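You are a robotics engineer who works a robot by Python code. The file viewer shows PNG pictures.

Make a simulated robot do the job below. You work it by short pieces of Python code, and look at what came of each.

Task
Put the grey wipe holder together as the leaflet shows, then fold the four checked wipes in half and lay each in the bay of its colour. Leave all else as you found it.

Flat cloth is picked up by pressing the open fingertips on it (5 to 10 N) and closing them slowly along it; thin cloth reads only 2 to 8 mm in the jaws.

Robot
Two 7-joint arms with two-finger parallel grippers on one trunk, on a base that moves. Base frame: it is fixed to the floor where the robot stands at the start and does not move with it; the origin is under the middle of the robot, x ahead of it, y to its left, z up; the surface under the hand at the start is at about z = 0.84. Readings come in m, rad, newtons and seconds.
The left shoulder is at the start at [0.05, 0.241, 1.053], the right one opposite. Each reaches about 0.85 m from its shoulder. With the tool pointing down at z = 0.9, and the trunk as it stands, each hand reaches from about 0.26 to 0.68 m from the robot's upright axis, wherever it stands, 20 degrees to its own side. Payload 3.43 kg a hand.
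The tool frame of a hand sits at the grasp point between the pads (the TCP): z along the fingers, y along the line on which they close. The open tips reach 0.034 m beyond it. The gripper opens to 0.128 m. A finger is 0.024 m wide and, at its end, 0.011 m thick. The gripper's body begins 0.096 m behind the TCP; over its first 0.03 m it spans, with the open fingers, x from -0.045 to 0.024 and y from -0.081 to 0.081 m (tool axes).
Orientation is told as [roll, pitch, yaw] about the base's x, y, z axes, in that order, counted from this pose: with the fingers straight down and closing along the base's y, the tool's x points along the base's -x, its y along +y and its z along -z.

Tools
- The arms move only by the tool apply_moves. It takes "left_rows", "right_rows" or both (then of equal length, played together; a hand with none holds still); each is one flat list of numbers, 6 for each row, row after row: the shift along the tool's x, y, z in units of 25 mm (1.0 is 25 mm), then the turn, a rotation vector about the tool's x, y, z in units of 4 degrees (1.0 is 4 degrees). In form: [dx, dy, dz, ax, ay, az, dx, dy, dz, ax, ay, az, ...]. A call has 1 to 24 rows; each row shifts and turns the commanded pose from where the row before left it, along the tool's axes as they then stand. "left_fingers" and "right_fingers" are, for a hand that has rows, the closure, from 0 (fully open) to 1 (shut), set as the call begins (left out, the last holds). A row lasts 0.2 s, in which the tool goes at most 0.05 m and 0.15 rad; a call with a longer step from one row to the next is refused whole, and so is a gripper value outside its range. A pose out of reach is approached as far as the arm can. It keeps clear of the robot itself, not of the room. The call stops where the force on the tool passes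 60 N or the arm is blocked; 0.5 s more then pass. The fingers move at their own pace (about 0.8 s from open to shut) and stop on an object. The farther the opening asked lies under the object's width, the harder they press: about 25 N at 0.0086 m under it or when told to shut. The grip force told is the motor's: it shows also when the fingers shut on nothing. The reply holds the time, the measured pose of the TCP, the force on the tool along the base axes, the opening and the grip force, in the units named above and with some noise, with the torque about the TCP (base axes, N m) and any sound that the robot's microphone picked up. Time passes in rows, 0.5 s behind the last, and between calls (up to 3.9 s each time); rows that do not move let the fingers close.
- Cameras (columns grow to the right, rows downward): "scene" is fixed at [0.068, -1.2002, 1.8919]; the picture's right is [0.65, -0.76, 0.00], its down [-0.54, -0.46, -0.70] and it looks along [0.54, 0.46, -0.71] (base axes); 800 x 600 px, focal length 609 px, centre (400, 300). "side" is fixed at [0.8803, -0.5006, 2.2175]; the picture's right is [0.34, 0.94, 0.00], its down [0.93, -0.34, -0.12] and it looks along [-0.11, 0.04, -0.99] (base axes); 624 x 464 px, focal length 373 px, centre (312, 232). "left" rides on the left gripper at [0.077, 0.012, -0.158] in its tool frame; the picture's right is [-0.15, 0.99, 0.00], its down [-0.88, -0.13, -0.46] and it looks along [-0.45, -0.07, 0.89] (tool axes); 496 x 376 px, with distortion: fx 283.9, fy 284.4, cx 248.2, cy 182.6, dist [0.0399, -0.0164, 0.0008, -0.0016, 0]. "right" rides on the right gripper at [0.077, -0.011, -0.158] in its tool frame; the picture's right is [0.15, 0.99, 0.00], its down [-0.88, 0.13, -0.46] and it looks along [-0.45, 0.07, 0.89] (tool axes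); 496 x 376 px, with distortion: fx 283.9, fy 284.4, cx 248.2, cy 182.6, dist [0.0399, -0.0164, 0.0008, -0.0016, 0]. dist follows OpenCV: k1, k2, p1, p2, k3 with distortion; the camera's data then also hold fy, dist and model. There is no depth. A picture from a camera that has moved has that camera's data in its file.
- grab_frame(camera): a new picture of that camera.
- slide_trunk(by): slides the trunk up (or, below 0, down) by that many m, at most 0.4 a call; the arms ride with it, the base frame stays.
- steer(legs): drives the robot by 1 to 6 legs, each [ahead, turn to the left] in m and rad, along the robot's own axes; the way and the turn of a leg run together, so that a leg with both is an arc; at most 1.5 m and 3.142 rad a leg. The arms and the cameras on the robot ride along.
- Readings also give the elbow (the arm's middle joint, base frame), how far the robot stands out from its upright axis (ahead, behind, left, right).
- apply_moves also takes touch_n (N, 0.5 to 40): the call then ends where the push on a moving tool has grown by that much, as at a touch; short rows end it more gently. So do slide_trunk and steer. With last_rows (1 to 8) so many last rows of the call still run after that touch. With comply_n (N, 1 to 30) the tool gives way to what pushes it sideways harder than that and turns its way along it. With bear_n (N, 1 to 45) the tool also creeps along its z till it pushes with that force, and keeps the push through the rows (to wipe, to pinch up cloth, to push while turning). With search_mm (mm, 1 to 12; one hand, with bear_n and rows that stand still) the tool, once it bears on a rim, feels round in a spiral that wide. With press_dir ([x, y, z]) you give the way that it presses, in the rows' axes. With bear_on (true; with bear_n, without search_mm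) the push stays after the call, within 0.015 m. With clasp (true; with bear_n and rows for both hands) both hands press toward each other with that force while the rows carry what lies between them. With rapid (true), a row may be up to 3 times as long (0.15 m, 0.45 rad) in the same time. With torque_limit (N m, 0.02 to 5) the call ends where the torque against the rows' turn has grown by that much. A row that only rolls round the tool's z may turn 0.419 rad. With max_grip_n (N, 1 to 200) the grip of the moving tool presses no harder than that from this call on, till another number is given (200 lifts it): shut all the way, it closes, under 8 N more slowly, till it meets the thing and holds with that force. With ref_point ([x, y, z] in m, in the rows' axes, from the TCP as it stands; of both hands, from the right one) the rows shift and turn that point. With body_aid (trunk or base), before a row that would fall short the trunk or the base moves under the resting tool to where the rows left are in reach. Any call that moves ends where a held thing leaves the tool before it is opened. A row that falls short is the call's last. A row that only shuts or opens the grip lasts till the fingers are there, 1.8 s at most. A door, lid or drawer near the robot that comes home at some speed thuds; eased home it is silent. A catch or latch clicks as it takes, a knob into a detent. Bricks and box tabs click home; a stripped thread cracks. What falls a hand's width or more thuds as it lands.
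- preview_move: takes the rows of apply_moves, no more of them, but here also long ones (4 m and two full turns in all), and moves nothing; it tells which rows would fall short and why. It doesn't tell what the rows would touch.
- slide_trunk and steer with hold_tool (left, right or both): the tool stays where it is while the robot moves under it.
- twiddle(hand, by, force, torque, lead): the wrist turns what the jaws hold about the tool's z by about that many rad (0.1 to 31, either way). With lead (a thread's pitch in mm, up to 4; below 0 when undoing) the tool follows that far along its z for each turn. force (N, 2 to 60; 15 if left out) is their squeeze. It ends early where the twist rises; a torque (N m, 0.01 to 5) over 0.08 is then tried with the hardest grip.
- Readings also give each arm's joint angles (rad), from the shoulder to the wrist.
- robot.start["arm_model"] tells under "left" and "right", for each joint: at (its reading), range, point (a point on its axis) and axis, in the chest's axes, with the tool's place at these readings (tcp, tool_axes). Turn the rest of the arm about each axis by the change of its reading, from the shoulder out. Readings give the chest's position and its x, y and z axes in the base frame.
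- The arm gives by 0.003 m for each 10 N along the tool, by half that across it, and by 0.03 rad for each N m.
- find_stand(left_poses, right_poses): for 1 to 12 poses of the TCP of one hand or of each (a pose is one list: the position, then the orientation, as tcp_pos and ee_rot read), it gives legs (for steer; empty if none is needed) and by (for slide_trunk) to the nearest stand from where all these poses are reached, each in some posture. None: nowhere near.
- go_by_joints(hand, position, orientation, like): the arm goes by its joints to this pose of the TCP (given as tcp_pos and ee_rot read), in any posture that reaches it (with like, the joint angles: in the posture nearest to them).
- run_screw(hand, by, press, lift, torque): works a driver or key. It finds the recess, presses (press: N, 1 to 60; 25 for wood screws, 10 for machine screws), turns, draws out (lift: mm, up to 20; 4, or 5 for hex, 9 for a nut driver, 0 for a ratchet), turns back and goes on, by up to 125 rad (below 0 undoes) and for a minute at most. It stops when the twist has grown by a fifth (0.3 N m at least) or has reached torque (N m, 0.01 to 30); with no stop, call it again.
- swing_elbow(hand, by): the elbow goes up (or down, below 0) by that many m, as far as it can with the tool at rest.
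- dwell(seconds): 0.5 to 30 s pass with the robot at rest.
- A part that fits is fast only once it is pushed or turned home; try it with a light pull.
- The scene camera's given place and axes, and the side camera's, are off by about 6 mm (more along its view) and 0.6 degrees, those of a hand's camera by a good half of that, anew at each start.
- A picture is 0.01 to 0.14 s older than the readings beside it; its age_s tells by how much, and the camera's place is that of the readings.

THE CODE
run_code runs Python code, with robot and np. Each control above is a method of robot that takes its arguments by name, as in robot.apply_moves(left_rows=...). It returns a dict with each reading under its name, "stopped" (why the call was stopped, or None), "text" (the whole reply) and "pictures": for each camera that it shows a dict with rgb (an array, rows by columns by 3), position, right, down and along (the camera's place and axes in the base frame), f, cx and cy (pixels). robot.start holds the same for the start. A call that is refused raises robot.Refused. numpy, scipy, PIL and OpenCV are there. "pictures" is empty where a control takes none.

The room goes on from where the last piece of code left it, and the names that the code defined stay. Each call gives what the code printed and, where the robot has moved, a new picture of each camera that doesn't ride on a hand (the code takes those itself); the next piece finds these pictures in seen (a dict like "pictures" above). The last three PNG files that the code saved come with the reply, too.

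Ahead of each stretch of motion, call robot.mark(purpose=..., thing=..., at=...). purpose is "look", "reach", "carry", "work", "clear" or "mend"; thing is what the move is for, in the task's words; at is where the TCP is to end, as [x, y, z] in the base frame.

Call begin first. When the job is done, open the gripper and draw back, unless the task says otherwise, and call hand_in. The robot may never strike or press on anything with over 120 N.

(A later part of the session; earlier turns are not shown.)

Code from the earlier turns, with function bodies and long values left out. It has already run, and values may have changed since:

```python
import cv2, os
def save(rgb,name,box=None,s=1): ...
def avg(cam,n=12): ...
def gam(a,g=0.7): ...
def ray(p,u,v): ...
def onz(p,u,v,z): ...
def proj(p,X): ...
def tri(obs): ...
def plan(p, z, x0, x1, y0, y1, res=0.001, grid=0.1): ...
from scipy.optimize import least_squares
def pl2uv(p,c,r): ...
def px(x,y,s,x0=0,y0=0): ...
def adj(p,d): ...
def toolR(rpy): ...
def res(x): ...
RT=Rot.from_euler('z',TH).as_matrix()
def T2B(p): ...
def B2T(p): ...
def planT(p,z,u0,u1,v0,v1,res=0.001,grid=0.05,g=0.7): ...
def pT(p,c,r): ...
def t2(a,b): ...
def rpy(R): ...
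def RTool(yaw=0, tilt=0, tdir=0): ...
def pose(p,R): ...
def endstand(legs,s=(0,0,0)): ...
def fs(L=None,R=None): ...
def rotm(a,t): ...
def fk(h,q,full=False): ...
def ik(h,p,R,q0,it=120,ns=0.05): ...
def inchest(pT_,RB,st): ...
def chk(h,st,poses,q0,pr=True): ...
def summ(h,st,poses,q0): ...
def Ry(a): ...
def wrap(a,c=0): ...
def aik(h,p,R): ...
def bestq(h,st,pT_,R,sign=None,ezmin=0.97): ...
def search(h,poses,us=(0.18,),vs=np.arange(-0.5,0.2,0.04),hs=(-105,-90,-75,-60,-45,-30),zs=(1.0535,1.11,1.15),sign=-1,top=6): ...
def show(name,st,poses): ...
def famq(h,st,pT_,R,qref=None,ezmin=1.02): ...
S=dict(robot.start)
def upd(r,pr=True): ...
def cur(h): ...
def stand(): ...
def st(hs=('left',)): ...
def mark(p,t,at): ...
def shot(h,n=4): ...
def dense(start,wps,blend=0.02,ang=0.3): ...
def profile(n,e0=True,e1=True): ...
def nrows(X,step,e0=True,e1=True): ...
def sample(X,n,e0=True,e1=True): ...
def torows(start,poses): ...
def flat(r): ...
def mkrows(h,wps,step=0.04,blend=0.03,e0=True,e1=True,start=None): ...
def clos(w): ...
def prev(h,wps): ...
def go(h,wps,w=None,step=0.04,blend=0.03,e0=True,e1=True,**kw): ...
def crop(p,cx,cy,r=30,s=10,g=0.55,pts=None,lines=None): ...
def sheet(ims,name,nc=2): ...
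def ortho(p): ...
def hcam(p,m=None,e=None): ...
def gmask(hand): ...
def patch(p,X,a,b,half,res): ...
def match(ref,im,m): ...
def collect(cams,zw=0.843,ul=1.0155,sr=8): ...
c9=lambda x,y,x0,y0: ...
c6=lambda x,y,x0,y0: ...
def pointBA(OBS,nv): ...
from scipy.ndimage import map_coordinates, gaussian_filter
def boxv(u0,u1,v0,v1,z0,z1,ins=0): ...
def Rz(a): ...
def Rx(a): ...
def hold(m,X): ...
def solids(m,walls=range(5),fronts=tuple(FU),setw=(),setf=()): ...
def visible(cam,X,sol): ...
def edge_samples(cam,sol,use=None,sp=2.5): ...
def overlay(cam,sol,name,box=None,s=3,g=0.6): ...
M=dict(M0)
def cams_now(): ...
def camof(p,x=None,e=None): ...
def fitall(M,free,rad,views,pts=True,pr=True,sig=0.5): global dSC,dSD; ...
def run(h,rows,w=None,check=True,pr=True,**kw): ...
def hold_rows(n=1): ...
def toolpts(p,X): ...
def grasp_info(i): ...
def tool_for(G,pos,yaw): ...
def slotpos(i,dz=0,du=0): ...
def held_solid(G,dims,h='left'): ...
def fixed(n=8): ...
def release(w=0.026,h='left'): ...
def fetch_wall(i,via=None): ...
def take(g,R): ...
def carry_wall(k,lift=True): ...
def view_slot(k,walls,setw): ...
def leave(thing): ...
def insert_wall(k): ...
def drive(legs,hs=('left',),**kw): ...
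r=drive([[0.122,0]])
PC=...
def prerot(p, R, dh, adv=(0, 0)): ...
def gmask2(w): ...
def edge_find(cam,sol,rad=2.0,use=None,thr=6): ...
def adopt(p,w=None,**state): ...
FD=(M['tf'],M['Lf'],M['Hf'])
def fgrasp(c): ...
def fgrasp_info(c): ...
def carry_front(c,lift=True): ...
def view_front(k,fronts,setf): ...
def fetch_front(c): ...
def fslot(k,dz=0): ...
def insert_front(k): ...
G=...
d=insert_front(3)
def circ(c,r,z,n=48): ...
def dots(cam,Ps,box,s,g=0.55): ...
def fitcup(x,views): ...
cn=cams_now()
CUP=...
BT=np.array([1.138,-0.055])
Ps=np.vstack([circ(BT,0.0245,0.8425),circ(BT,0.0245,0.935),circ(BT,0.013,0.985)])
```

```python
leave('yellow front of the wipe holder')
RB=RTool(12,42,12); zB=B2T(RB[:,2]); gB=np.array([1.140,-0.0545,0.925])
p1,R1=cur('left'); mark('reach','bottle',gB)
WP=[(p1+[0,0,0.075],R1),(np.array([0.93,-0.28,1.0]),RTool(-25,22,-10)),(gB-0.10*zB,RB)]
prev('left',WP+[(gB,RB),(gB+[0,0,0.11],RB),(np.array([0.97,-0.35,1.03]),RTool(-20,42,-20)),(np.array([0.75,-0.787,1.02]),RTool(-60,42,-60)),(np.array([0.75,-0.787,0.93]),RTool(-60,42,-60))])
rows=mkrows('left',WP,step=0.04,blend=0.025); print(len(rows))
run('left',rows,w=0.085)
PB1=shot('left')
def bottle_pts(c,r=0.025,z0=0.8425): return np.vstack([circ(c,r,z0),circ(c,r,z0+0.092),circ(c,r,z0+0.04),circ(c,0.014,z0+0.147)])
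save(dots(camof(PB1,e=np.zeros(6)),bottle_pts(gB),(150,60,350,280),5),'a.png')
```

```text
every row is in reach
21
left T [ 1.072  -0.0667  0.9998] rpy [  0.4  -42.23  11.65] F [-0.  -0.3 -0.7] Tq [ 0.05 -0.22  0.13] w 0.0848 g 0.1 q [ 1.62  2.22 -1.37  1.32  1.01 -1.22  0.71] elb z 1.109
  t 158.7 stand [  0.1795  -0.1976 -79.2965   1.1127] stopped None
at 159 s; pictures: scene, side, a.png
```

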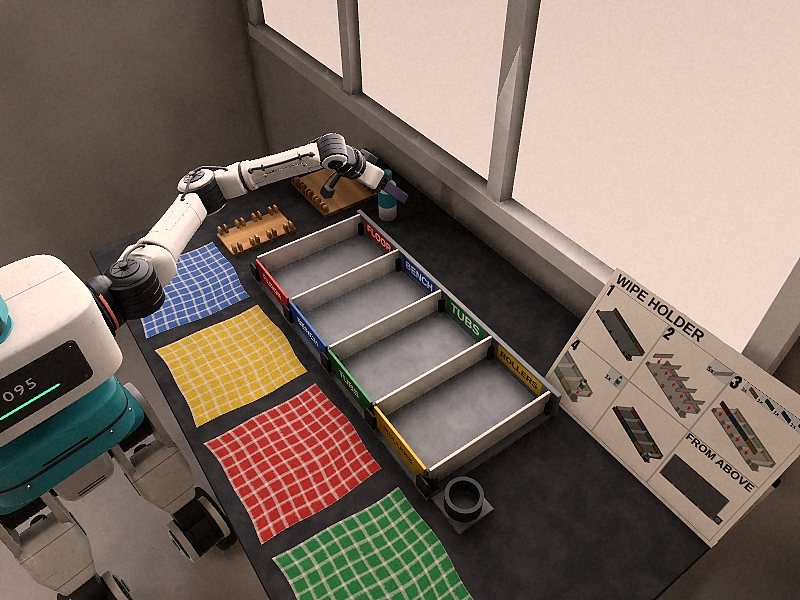

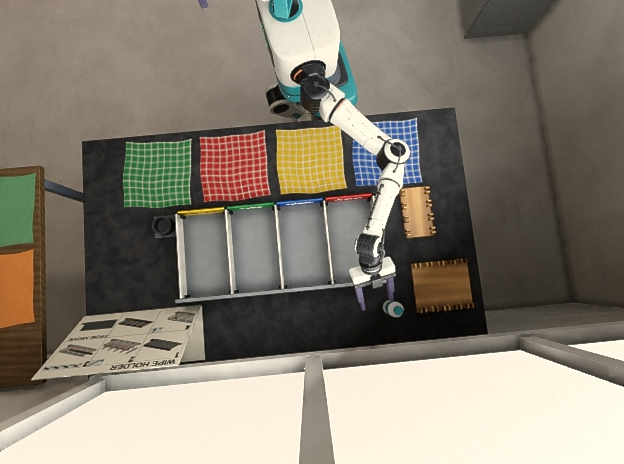

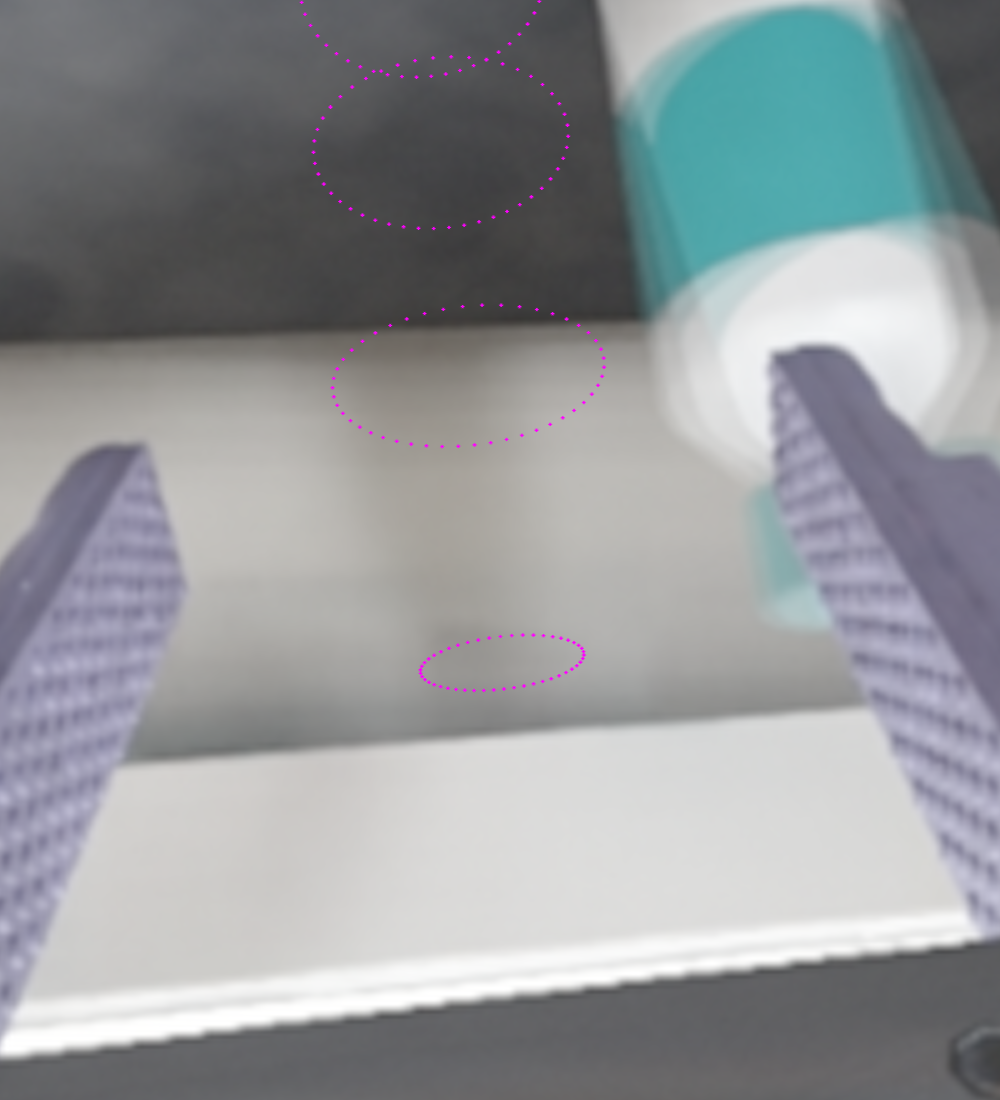

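```python
print(r['text'] if False else S['text'])
fr=[robot.grab_frame(camera='left') for i in range(6)]
print([f['pictures']['left']['age_s'] for f in fr],[f.get('taken') for f in fr])
print([np.abs(f['pictures']['left']['rgb'].astype(float)-fr[0]['pictures']['left']['rgb'])[20:200,260:400].mean().round(2) for f in fr])
save(np.hstack([fr[0]['pictures']['left']['rgb'],fr[-1]['pictures']['left']['rgb']]),'a.png',s=1.4)
a,b=fixed(4); sheet([dots(a,bottle_pts(gB),(340,150,440,250),6),dots(b,bottle_pts(gB),(355,280,415,340),10)],'b.png')
```

```text
time_s: 158.7
left_tcp_pos: [1.0208, -0.3342, 0.9998]
left_ee_rot: [0.007, -0.737, -0.051]
left_wrist_force: [-0.1, -0.3, -0.7]
left_wrist_torque: [-0.01, -0.22, 0.13]
left_grip_width: 0.0848
left_grasp_force: 0.1
left_joint angles: [1.618, 2.224, -1.367, 1.325, 1.012, -1.223, 0.71]
left_elbow: [0.631, -0.148, 1.109]
right_tcp_pos: [-0.1075, -0.5282, 1.1423]
right_ee_rot: [0.005, -0.005, -1.644]
right_wrist_force: [-0.6, 1.6, 0.8]
right_wrist_torque: [-0.37, -0.06, -0.1]
right_grip_width: 0.1279
right_grasp_force: 0.1
right_joint angles: [-0.208, 2.398, 0.873, 1.974, -0.625, 1.627, -2.232]
right_elbow: [-0.322, -0.318, 1.344]
left joints allow a turn about the tool's z of: [3.84, -2.793]
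trunk travel left (down, up): [-0.285, 0.116]
robot x, y, heading: [0.1255, -0.2356, -1.634]
stands out: [0.35, 0.28, 0.93, 0.51]
chest position: [0.124, -0.2364, 1.1127]
chest axes: [[-0.0674, -0.9977, 0.0001], [0.9977, -0.0674, 0.0], [0.0, 0.0001, 1.0]]
[0.053, 0.053, 0.053, 0.053, 0.053, 0.053] ['', '', '', '', '', '']
[np.float64(0.0), np.float64(0.88), np.float64(1.6), np.float64(5.6), np.float64(11.41), np.float64(1.03)]
at 159 s; pictures: a.png, b.png
```

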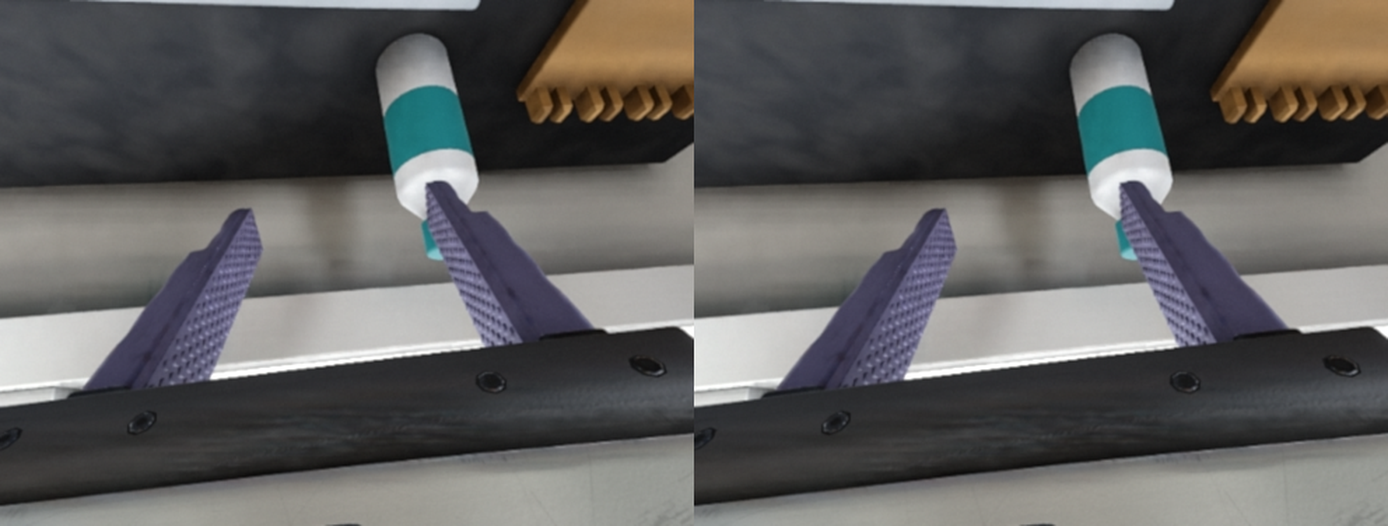

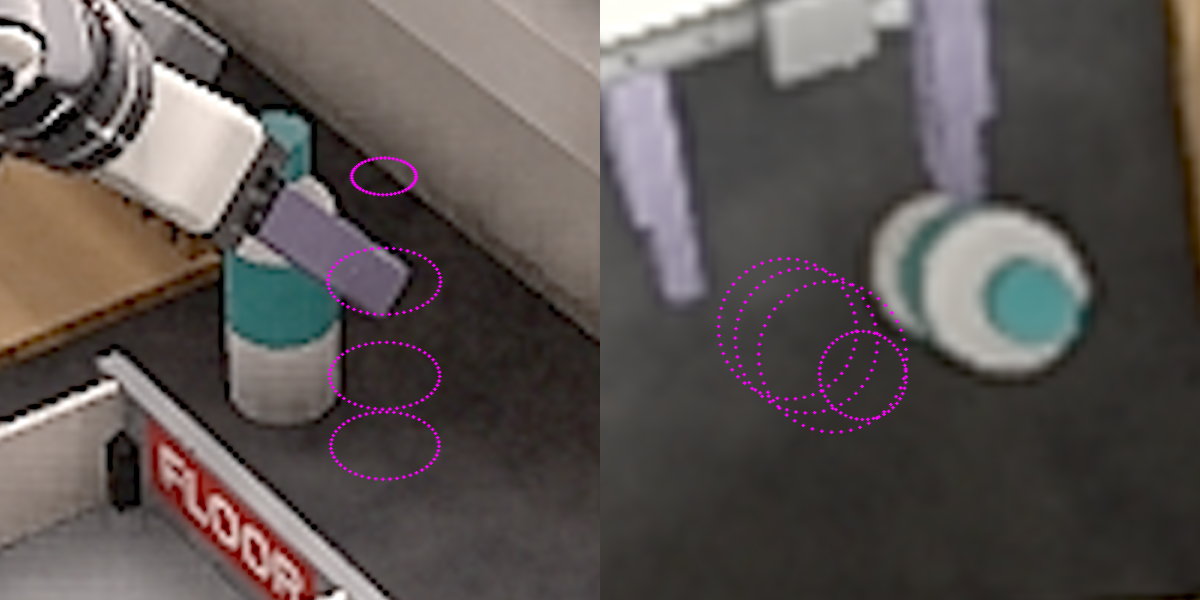

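```python
save(np.hstack([f['pictures']['left']['rgb'][0:220,240:400] for f in fr]),'a.png',s=1.5)
upd(robot.dwell(seconds=2))
fr=[robot.grab_frame(camera='left') for i in range(6)]
print([np.abs(f['pictures']['left']['rgb'].astype(float)-fr[0]['pictures']['left']['rgb'])[20:200,260:400].mean().round(2) for f in fr])
save(np.hstack([f['pictures']['left']['rgb'][0:220,240:400] for f in fr]),'b.png',s=1.5)
```

```text
left T [ 1.0719 -0.0671  0.9999] rpy [  0.4  -42.28  11.65] F [-0.1 -0.2 -0.6] Tq [ 0.02 -0.21  0.11] w 0.0848 g 0.1 q [ 1.62  2.22 -1.37  1.33  1.01 -1.22  0.71] elb z 1.109
  t 161.1 stand [  0.1795  -0.1977 -79.2965   1.1127] stopped None
[np.float64(0.0), np.float64(2.79), np.float64(3.38), np.float64(4.22), np.float64(1.02), np.float64(0.87)]
at 161 s; pictures: scene, side, a.png, b.png
```

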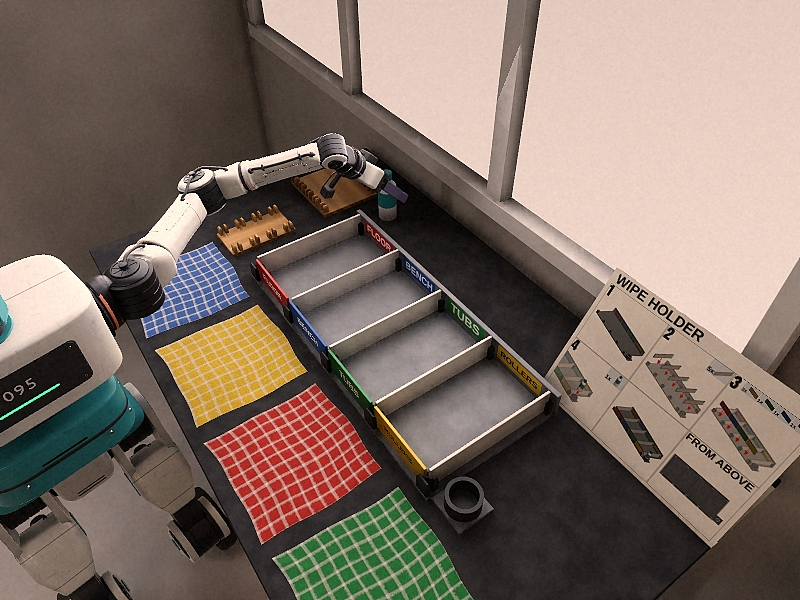

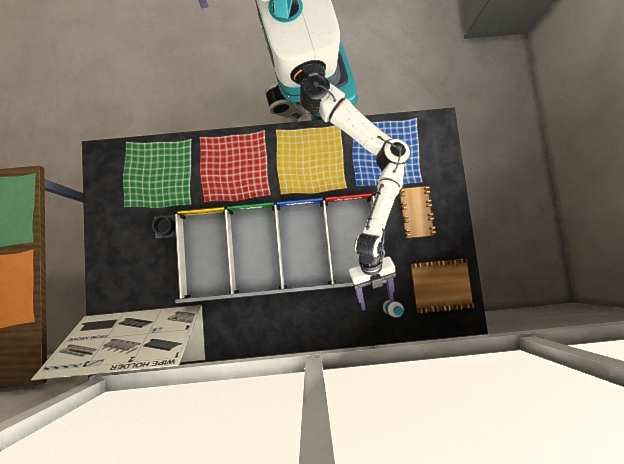

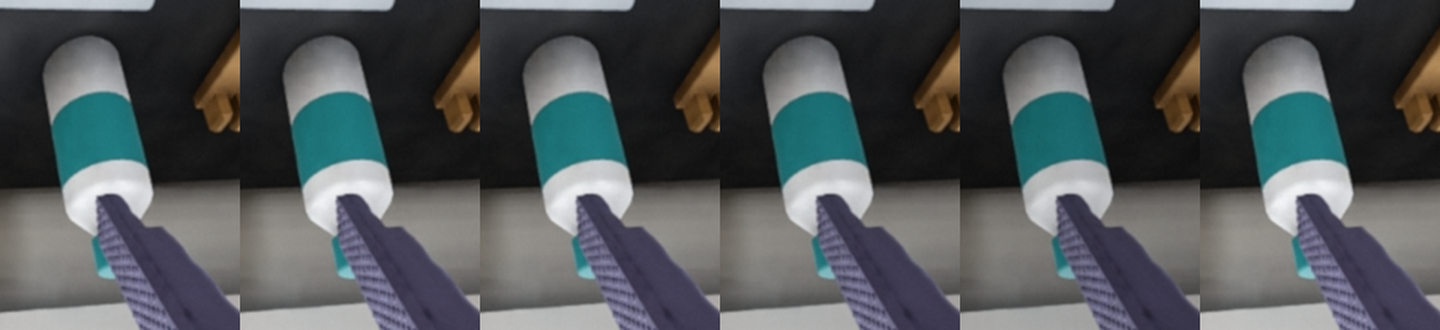

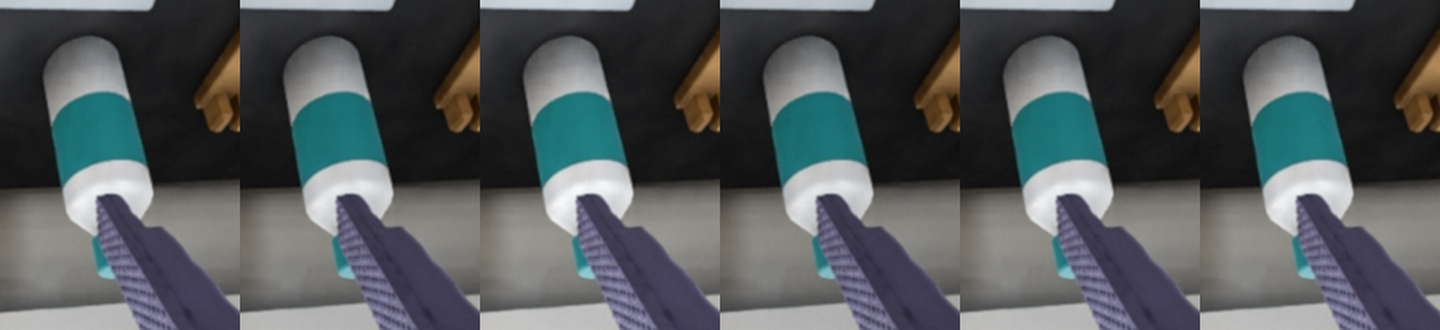

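```python
PB1=shot('left',6); cB=camof(PB1,e=np.zeros(6)); a,b=fixed(10)
def bottle_edges(cam,x,ax=np.array([0,0,1.])):
    # x: u,v,r,z0,zl0,zl1 ; silhouettes and the near arcs of foot and label
    C=B2T(cam['position']); d=C[:2]-x[:2]; D=np.linalg.norm(d); a0=np.arctan2(d[1],d[0]); da=np.arccos(min(0.99,x[2]/D)); out=[]
    for sgn in(1,-1):
        zs=np.linspace(x[3]+0.008,x[3]+0.105,14); out.append(np.c_[np.full(14,x[0]+x[2]*np.cos(a0+sgn*da)),np.full(14,x[1]+x[2]*np.sin(a0+sgn*da)),zs])
    for z in x[3:6]:
        an=a0+np.linspace(-1.0,1.0,14); out.append(np.c_[x[0]+x[2]*np.cos(an),x[1]+x[2]*np.sin(an),np.full(14,z)])
    return out
def fitbottle(x,cams,rads=(4,2,1.5,1.5),masks=None):
    for rad0 in rads:
        obs=[]
        for ci,cam in enumerate(cams):
            rad=rad0 if 'hand' in cam else min(rad0,1.5)
            for k,Pt in enumerate(bottle_edges(cam,x)):
                uv=proj(cam,T2B(Pt)); tn=np.gradient(uv,axis=0); nn=np.c_[tn[:,1],-tn[:,0]]; nn/=np.linalg.norm(nn,axis=1)[:,None]
                ts=np.arange(-rad-.5,rad+.51,0.25); Pn=uv[:,None]+ts[None,:,None]*nn[:,None]
                I=np.stack([map_coordinates(cam['rgb'][...,c],[Pn[...,1],Pn[...,0]],order=3) for c in range(3)],-1); Gd=np.linalg.norm(I[:,4:]-I[:,:-4],axis=-1); i=Gd.argmax(1); ok=(i>0)&(i<Gd.shape[1]-1)&(Gd.max(1)>10)
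                if masks and masks[ci]: ok&=masks[ci](uv)
                obs.append((cam,k,ok,uv+ts[2:-2][i][:,None]*nn,nn))
        f=lambda x: np.concatenate([((proj(c,T2B(bottle_edges(c,x)[k]))-uv)*nn).sum(1)[ok] for c,k,ok,uv,nn in obs]+[[(x[3]-Z0)/0.001]])
        rr=least_squares(f,x,loss='cauchy',f_scale=0.5,x_scale=0.001); x=rr.x
    return x,np.sqrt(np.mean(rr.fun**2)),len(rr.fun)
Z0=0.8430
X,e=tri([(a,340+284/6,150+122/6),(b,355+(1033-600)/10,280+300/10)]); print(B2T(X),e)
BX,rms,n=fitbottle(np.array([B2T(X)[0],B2T(X)[1],0.025,0.843,0.884,0.936]),[cB,a,b],rads=(6,4,2,1.5)); print(BX,rms,n)
Ps=lambda cam: np.vstack(bottle_edges(cam,BX)+[circ(BX,0.014,0.99)])
sheet([dots(cB,Ps(cB),(220,10,400,190),3.34)[:600,:600],dots(a,Ps(a),(355,160,415,220),10),dots(b,Ps(b),(375,290,415,330),15)],'a.png',3)
```

```text
[1.1231 0.0012 0.9936] [array([-0.9, -0. ]), array([-0.3,  0.6])]
[1.1234 0.0033 0.0254 0.8451 0.8877 0.9342] 0.37084386714169204 190
at 161 s; pictures: a.png
```

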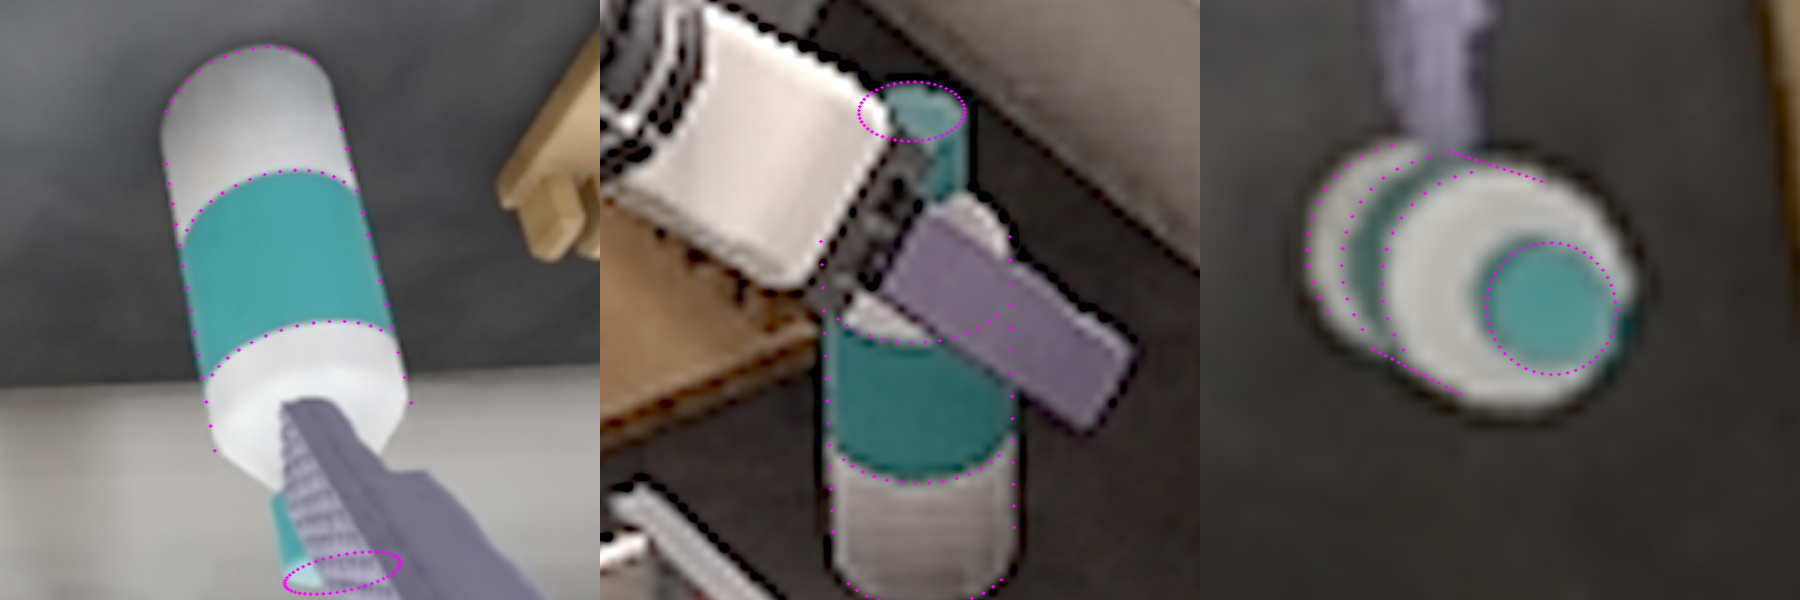

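```python
RB=RTool(14,42,14); zB=B2T(RB[:,2]); gB=np.array([BX[0],BX[1]+0.0008,0.922])
p1,R1=cur('left'); mark('mend','bottle',gB)
WP=[(p1-0.032*zB+[0,0.008,0],R1),(gB-0.13*zB,RB),(gB-0.085*zB,RB)]
prev('left',WP+[(gB,RB),(gB+[0,0,0.10],RB),(np.array([0.97,-0.35,1.03]),RTool(-20,42,-20)),(np.array([0.75,-0.787,1.02]),RTool(-60,42,-60)),(np.array([0.75,-0.787,0.93]),RTool(-60,42,-60))])
go('left',WP,step=0.018,blend=0.012,w=0.085)
PB2=shot('left',4); cB2=camof(PB2,e=np.zeros(6))
BX2,rms,n=fitbottle(BX,[cB,cB2,a,b],rads=(3,2,1.5)); print(BX2,rms,n)
save(dots(cB2,np.vstack(bottle_edges(cB2,BX2)),(130,0,370,280),3.5),'a.png')
```

```text
every row is in reach
left T [ 1.0683 -0.0095  0.9842] rpy [ -0.17 -42.    14.34] F [1.8 1.  1.2] Tq [-0.09  0.32 -0.15] w 0.0848 g 0.2 q [ 1.65  2.3  -1.4   1.27  1.03 -1.17  0.63] elb z 1.1
  t 163.1 stand [  0.1796  -0.1977 -79.2965   1.1127] stopped None
[1.1233 0.0033 0.0254 0.8452 0.8878 0.9343] 0.34809610632299687 258
at 163 s; pictures: scene, side, a.png
```

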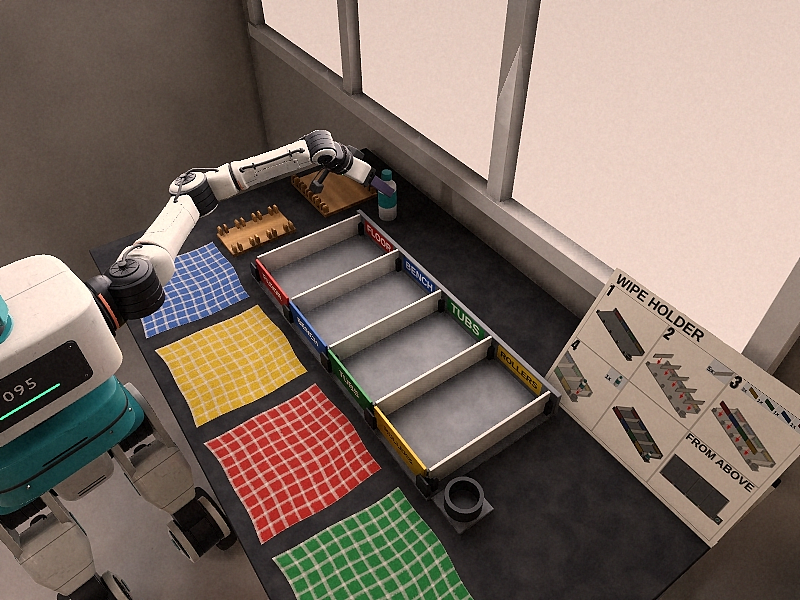

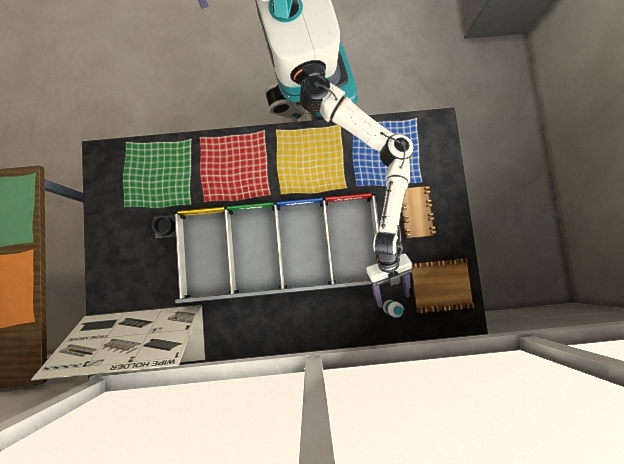

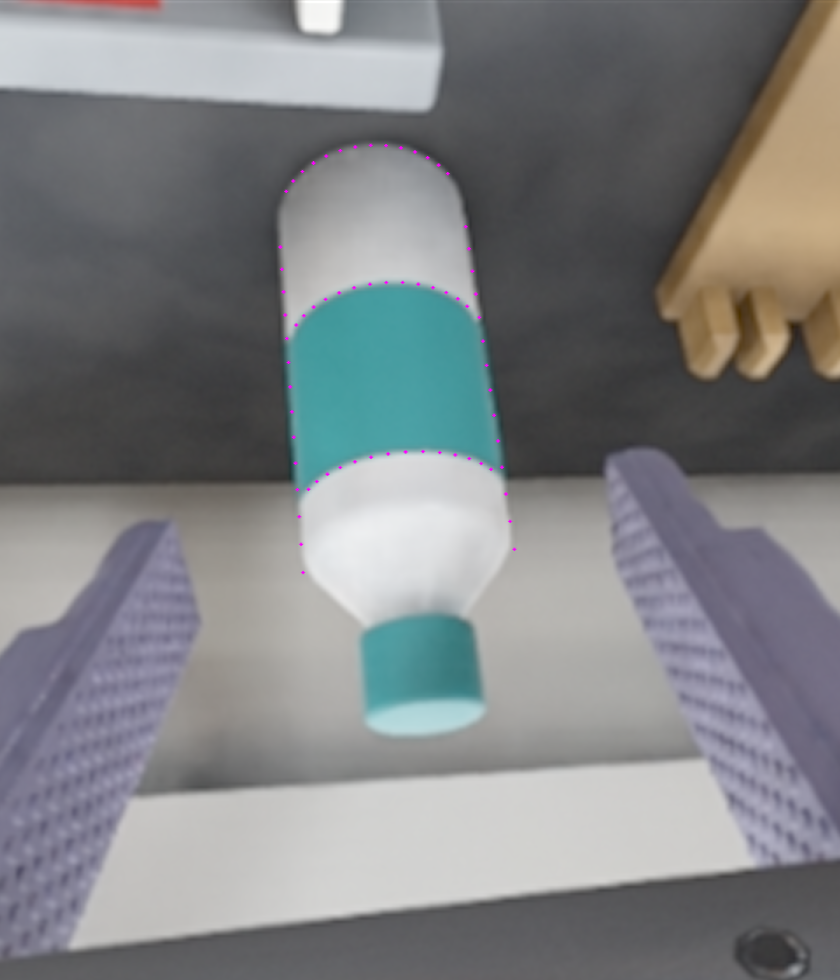

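```python
mark('reach','bottle',gB)
go('left',[(gB,RB)],step=0.02,pr=False); run('left',hold_rows(1),w=0.0,check=False)
p0,R0=cur('left'); PB3=shot('left',4); cB3=camof(PB3,e=np.zeros(6))
Rr=R0.T@RT@Rz(np.radians(14)); t=R0.T@T2B(np.array([BX2[0],BX2[1],0.8432])-p0); print(t); t[1]=-0.0008
GB=(Rr,t)
def cuppos(dz): return np.array([CUP[0],CUP[1],M['zb']+dz])
ya=np.radians(-60)
if 0.045<S['left_grip_width']<0.055:
    mark('carry','bottle',tool_for(GB,cuppos(0),ya)[0])
    WP=[(p0+[0,0,0.105],R0),tool_for(GB,[0.99,-0.36,0.95],np.radians(-20)),tool_for(GB,cuppos(0.10),ya),tool_for(GB,cuppos(0.045),ya)]
    go('left',WP,step=0.036,blend=0.025)
    p,R=cur('left'); bc=p+B2T(R@GB[1]); print(bc,B2T(R@GB[0][:,2]))
    PB4=shot('left',4); cB4=camof(PB4,e=np.zeros(6)); a,b=fixed(10)
    xb=np.array([bc[0],bc[1],0.0254,bc[2]+0.002,bc[2]+0.0446,bc[2]+0.091])
    Ps=lambda cam: np.vstack(bottle_edges(cam,xb)+[circ(CUP,CUP[3],CUP[2]),circ(CUP,CUP[4],CUP[2])])
    save(dots(cB4,Ps(cB4),(130,0,370,280),3.5),'a.png'); sheet([dots(a,Ps(a),(415,430,515,530),6),dots(b,Ps(b),(130,195,190,255),10)],'b.png')
```

```text
left T [1.1228 0.0043 0.9222] rpy [  0.23 -41.88  14.05] F [0.2 1.6 1.7] Tq [-0.16  0.11 -0.27] w 0.049 g 24.7 q [ 1.77  2.12 -1.58  0.87  1.07 -0.96  0.48] elb z 1.084
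  t 166.1 stand [  0.1796  -0.1977 -79.2965   1.1127] stopped None
[ 0.0526 -0.0013  0.059 ]
left T [ 0.7477 -0.7846  0.9778] rpy [  0.29 -42.11 -60.2 ] F [-0.3  3.  -1.7] Tq [-0.27 -0.18  0.1 ] w 0.049 g 24.2 q [ 1.48  0.94 -1.31  1.31  0.99 -1.18  0.74] elb z 1.104
  t 173.2 stand [  0.1796  -0.1978 -79.2965   1.1161] stopped None
[ 0.7475 -0.7853  0.8988] [-0.0026  0.0031  1.    ]
at 173 s; pictures: scene, side, a.png, b.png
```

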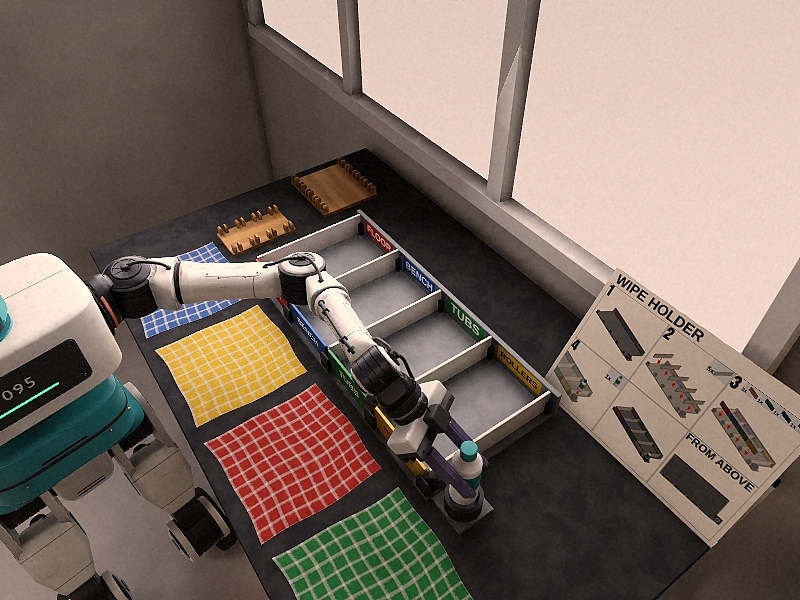

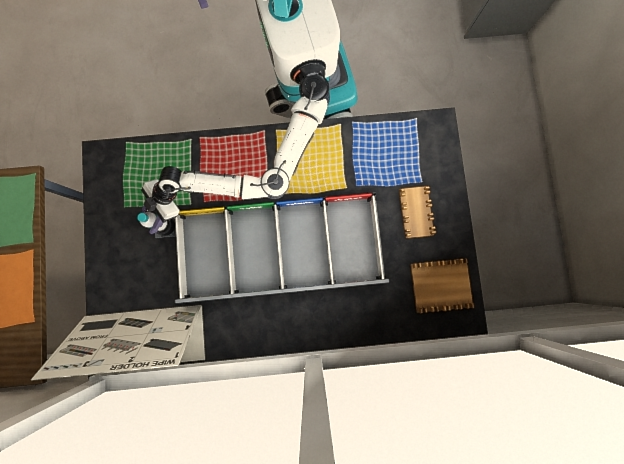

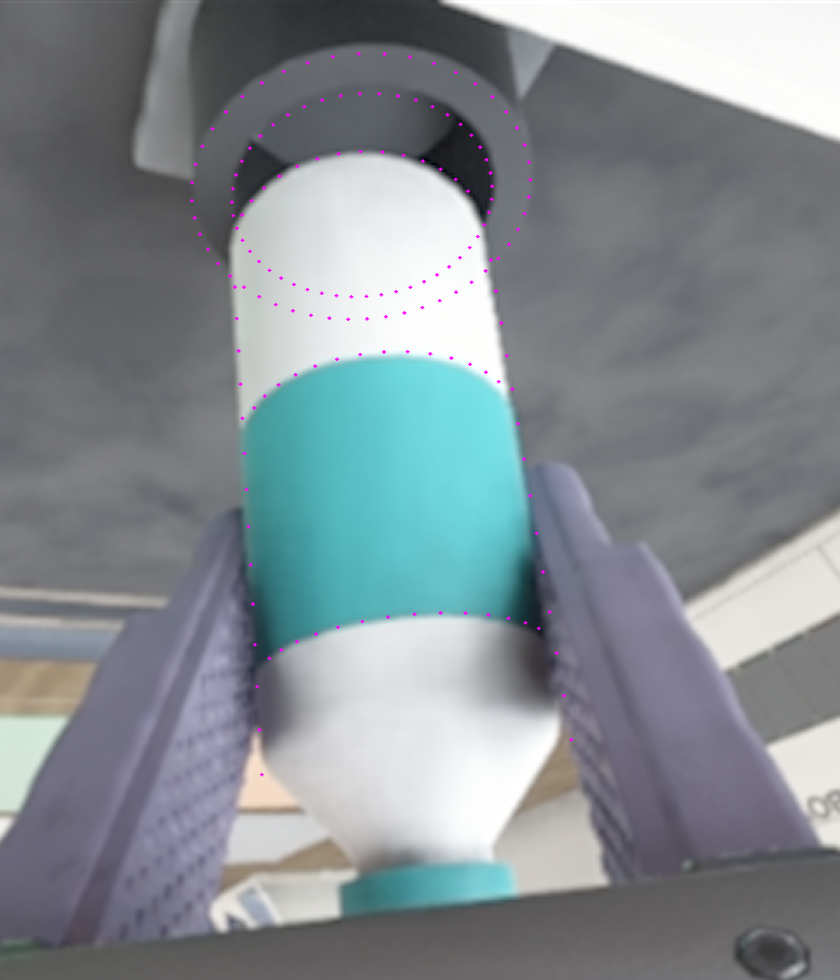

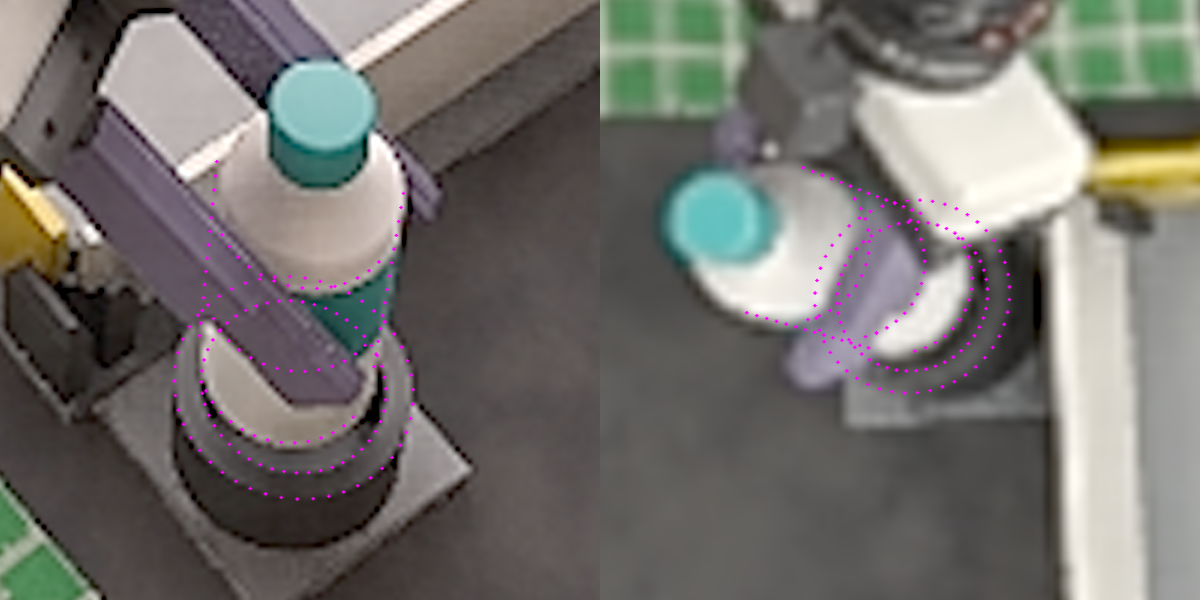

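```python
cn=cams_now()
m4=lambda u:(u[:,1]<58)
print('old',CUP)
C1=fitcup(CUP.copy(),[(cB4,m4),(camof(PC),lambda u:u[:,0]<148)]); print('hand views',C1)
C2=fitcup(CUP.copy(),[(cB4,m4),(camof(PC),lambda u:u[:,0]<148),(cn[1],lambda u:u[:,0]>0),(cn[0],lambda u:u[:,0]>0)]); print('all',C2)
Z0=bc[2]+0.002
xb2,rms,n=fitbottle(xb,[cB4],rads=(3,2,1.5)); print(xb,xb2,rms)
save(dots(cB4,np.vstack(bottle_edges(cB4,xb2)+[circ(C1,C1[3],C1[2]),circ(C1,C1[4],C1[2]),circ(C1,C1[3],M['zb'])]),(170,0,300,110),8),'a.png')
```

```text
old [ 0.7503 -0.7873  0.8858  0.0271  0.035 ]
hand views [ 0.7502 -0.786   0.8861  0.0274  0.0355]
all [ 0.7503 -0.7872  0.8858  0.0271  0.0351]
[ 0.7475 -0.7853  0.0254  0.9008  0.9434  0.9898] [ 0.7471 -0.7861  0.0252  0.9008  0.9434  0.9901] 0.33431645928724074
at 173 s; pictures: a.png
```

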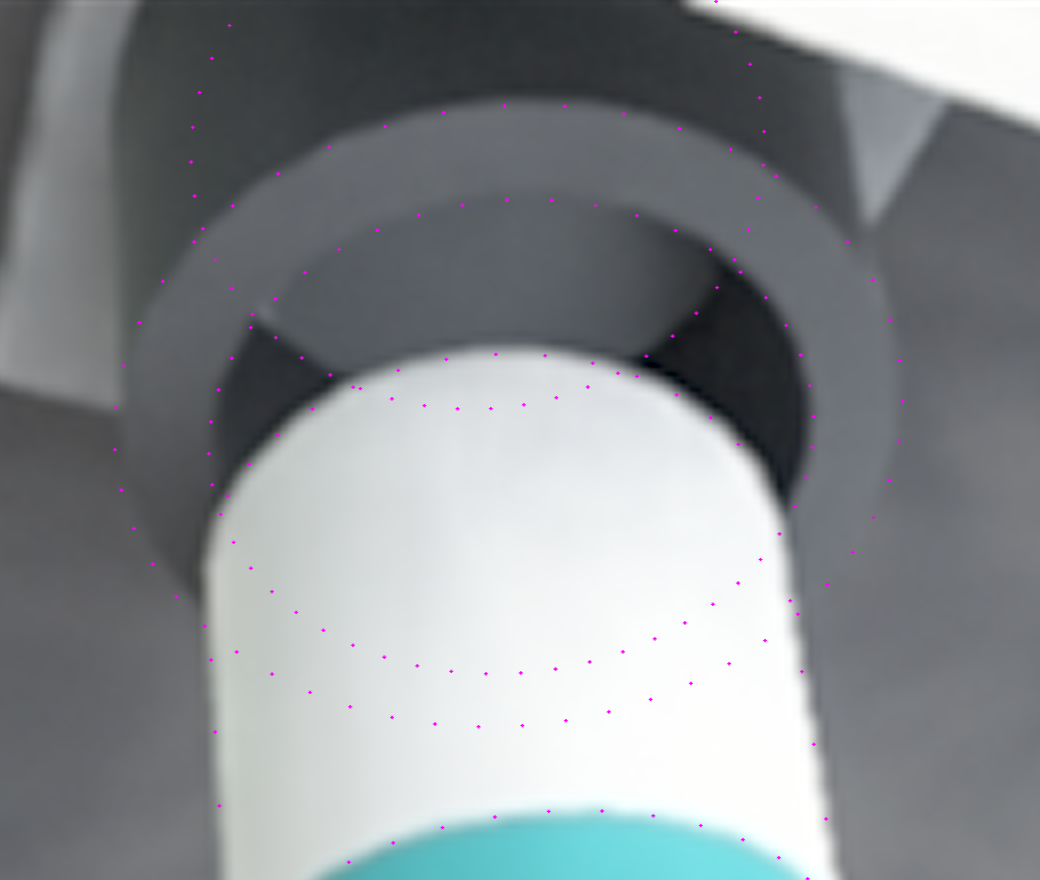

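```python
p1,R1=cur('left'); dd=np.array([0.0028,0.0005,0])
go('left',[(p1+dd+[0,0,-0.005],R1),(p1+dd+[0,0,-0.0505],R1)],step=0.005,blend=0,touch_n=7)
p,R=cur('left'); bc=p+B2T(R@GB[1]); print(bc)
```

```text
left T [ 0.7506 -0.785   0.9302] rpy [  0.29 -42.17 -60.2 ] F [2.8 0.4 3.2] Tq [-0.03 -0.1   0.1 ] w 0.049 g 24.2 q [ 1.39  0.94 -1.32  1.3   0.94 -1.09  0.78] elb z 1.086
  t 175.9 stand [  0.1794  -0.1974 -79.2907   1.1162] stopped None
[ 0.7505 -0.7858  0.8512]
at 176 s; pictures: scene, side
```

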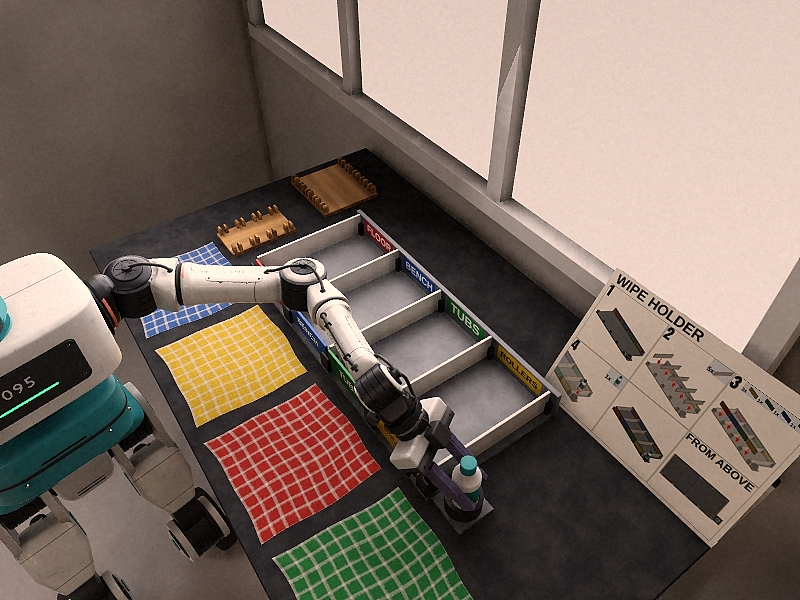

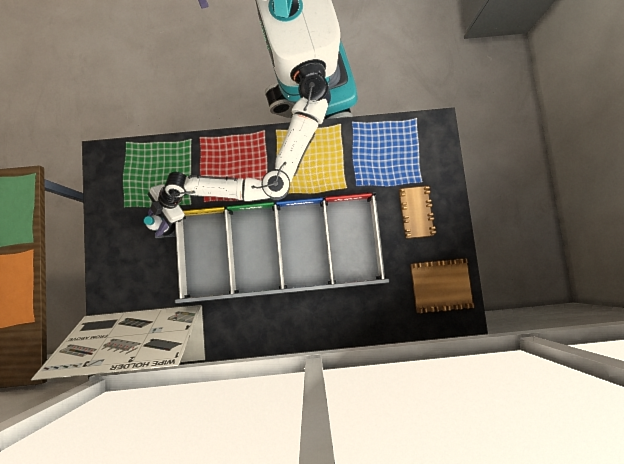

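```python
def famq(h,st,pT_,R,qref=None,ezmin=1.02):
    r=aik(h,*inchest(pT_,R,st))
    if r is None: return -1,None
    Q,m,ez=r; m=m.copy(); m[ez+st[3]<ezmin]=-1
    m[(Q[:,5]>0)|(Q[:,2]>-0.8)|(Q[:,0]<1.0)]=-1
    i=m.argmax(); return m[i],Q[i]
TIP=0.031
def handR(far,phi,tilt,lean=0):
    # phi: direction (deg) from the near hand to the far hand; lean about that line
    d=T2B([np.cos(np.radians(phi)),np.sin(np.radians(phi)),0])
    return rotm(d,np.radians(lean))@RTool(phi+(180 if far else 0),tilt,phi)
def pair(c,phi,tilt,farhand,a=0.09,lean=(0,0),tiltn=None):
    d=np.array([np.cos(np.radians(phi)),np.sin(np.radians(phi)),0]); o={}
    for h in('left','right'):
        far=h==farhand; R=handR(far,phi,tilt if far or tiltn is None else tiltn,lean[0 if far else 1])
        o[h]=(np.array(c)+(a if far else -a)*d-TIP*B2T(R[:,2]),R)
    return o
def showp(st_,P):
    for pp in P:
        s_=''
        for h in('left','right'):
            m,q=famq(h,st_,*pp[h]); s_+='%s %.2f %s | '%(h[0],m,None if q is None else q.round(2))
        print('  ',s_)
ZF=M['zb']; VW=M['hv']-M['pitch']-0.0004
for hp in(-25,-35,-45):
    print('pick',hp); showp((0.18,-0.198,hp,1.115),[pair([0.541,-0.516,z],-90,t,'right') for z,t in((0.846,20),(0.94,24),(1.04,30))])
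for u0,hl_ in((0.18,30),(0.195,30),(0.2,24),(0.215,18)):
    print('lay',u0,hl_); showp((u0,-0.198,hl_,1.115),[pair([0.872,VW+s_,ZF+z],0,t,'right') for s_,z,t in((-0.05,0.19,34),(-0.01,0.14,33),(0.08,0.06,30),(0.133,0.004,30))])
```

```text
pick -25
   l 0.65 [ 1.47  0.34 -1.52  1.86  1.35 -1.29  0.39] | r 0.50 [ 1.84  0.54 -1.98  1.74  1.49 -1.5  -0.84] | 
   l 0.62 [ 1.61  0.38 -1.39  1.9   1.51 -1.36  0.4 ] | r 0.46 [ 2.13  0.46 -2.08  1.72  1.71 -1.55 -0.89] | 
   l 0.64 [ 1.84  0.44 -1.36  1.87  1.72 -1.31  0.37] | r 0.37 [ 2.37  0.35 -2.15  1.63  1.87 -1.64 -1.  ] | 
pick -35
   l 0.48 [ 1.28  0.54 -1.32  2.03  1.23 -1.46  0.47] | r 0.57 [ 1.84  0.27 -2.    1.53  1.56 -1.43 -0.96] | 
   l 0.45 [ 1.44  0.56 -1.19  2.06  1.41 -1.53  0.5 ] | r 0.50 [ 2.1   0.21 -2.06  1.52  1.76 -1.48 -1.01] | 
   l 0.48 [ 1.71  0.62 -1.18  2.03  1.64 -1.48  0.5 ] | r 0.43 [ 2.32  0.12 -2.11  1.43  1.91 -1.58 -1.12] | 
pick -45
   l 0.32 [ 1.21  0.77 -1.24  2.2   1.21 -1.49  0.57] | r 0.46 [ 1.7   0.06 -1.81  1.31  1.44 -1.54 -1.1 ] | 
   l 0.29 [ 1.22  0.71 -0.92  2.22  1.36 -1.71  0.57] | r 0.41 [ 1.94  0.02 -1.85  1.3   1.62 -1.59 -1.13] | 
   l 0.33 [ 1.54  0.77 -0.94  2.18  1.6  -1.66  0.61] | r 0.33 [ 2.2  -0.07 -1.96  1.21  1.82 -1.63 -1.23] | 
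lay 0.18 30
   l -1.00 None | r 0.63 [ 2.09  0.84 -1.94  1.3   1.41 -1.34 -2.18] | 
   l -0.24 [ 1.87 -0.64 -1.59  0.6   1.48 -1.23  0.77] | r 0.68 [ 1.94  0.77 -1.86  1.28  1.34 -1.32 -2.1 ] | 
   l 0.05 [ 1.66 -0.36 -1.6   0.89  1.31 -1.19  0.8 ] | r 0.52 [ 1.81  0.49 -1.97  1.01  1.43 -1.18 -2.03] | 
   l 0.19 [ 1.52 -0.22 -1.6   0.99  1.19 -1.13  0.77] | r 0.38 [ 1.72  0.27 -2.12  0.77  1.57 -1.05 -2.03] | 
lay 0.195 30
   l -0.38 [ 2.01 -0.78 -1.55  0.4   1.58 -1.29  0.72] | r 0.62 [ 2.12  0.87 -1.95  1.38  1.4  -1.36 -2.13] | 
   l -0.17 [ 1.88 -0.57 -1.58  0.76  1.45 -1.24  0.87] | r 0.67 [ 1.96  0.8  -1.87  1.36  1.33 -1.33 -2.05] | 
   l 0.10 [ 1.66 -0.3  -1.6   1.01  1.28 -1.21  0.86] | r 0.58 [ 1.83  0.52 -1.98  1.11  1.41 -1.19 -1.97] | 
   l 0.23 [ 1.48 -0.17 -1.54  1.1   1.1  -1.2   0.81] | r 0.45 [ 1.71  0.32 -2.04  0.89  1.45 -1.1  -1.95] | 
lay 0.2 24
   l -0.15 [ 2.   -0.55 -1.57  0.73  1.52 -1.31  0.92] | r 0.65 [ 2.02  0.71 -1.84  1.27  1.4  -1.36 -2.16] | 
   l 0.01 [ 1.87 -0.39 -1.6   0.97  1.41 -1.28  1.01] | r 0.66 [ 1.95  0.62 -1.9   1.24  1.4  -1.27 -2.08] | 
   l 0.26 [ 1.66 -0.14 -1.6   1.2   1.24 -1.25  0.99] | r 0.48 [ 1.82  0.32 -2.02  0.95  1.52 -1.14 -2.04] | 
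   l 0.40 [ 1.53  0.   -1.6   1.28  1.12 -1.2   0.95] | r 0.32 [ 1.71  0.08 -2.18  0.67  1.67 -1.03 -2.07] | 
lay 0.215 18
   l 0.05 [ 2.   -0.36 -1.59  1.01  1.48 -1.36  1.11] | r 0.64 [ 2.02  0.55 -1.87  1.21  1.46 -1.31 -2.17] | 
   l 0.19 [ 1.83 -0.22 -1.55  1.21  1.3  -1.38  1.16] | r 0.62 [ 1.96  0.45 -1.94  1.17  1.47 -1.22 -2.09] | 
   l 0.44 [ 1.61  0.04 -1.54  1.42  1.14 -1.36  1.1 ] | r 0.42 [ 1.82  0.13 -2.07  0.83  1.62 -1.11 -2.09] | 
   l 0.59 [ 1.53  0.18 -1.6   1.5   1.07 -1.26  1.08] | r 0.19 [ 1.69 -0.14 -2.33  0.46  1.9  -1.01 -2.19] |
at 176 s; pictures: none, as the robot has not moved
```

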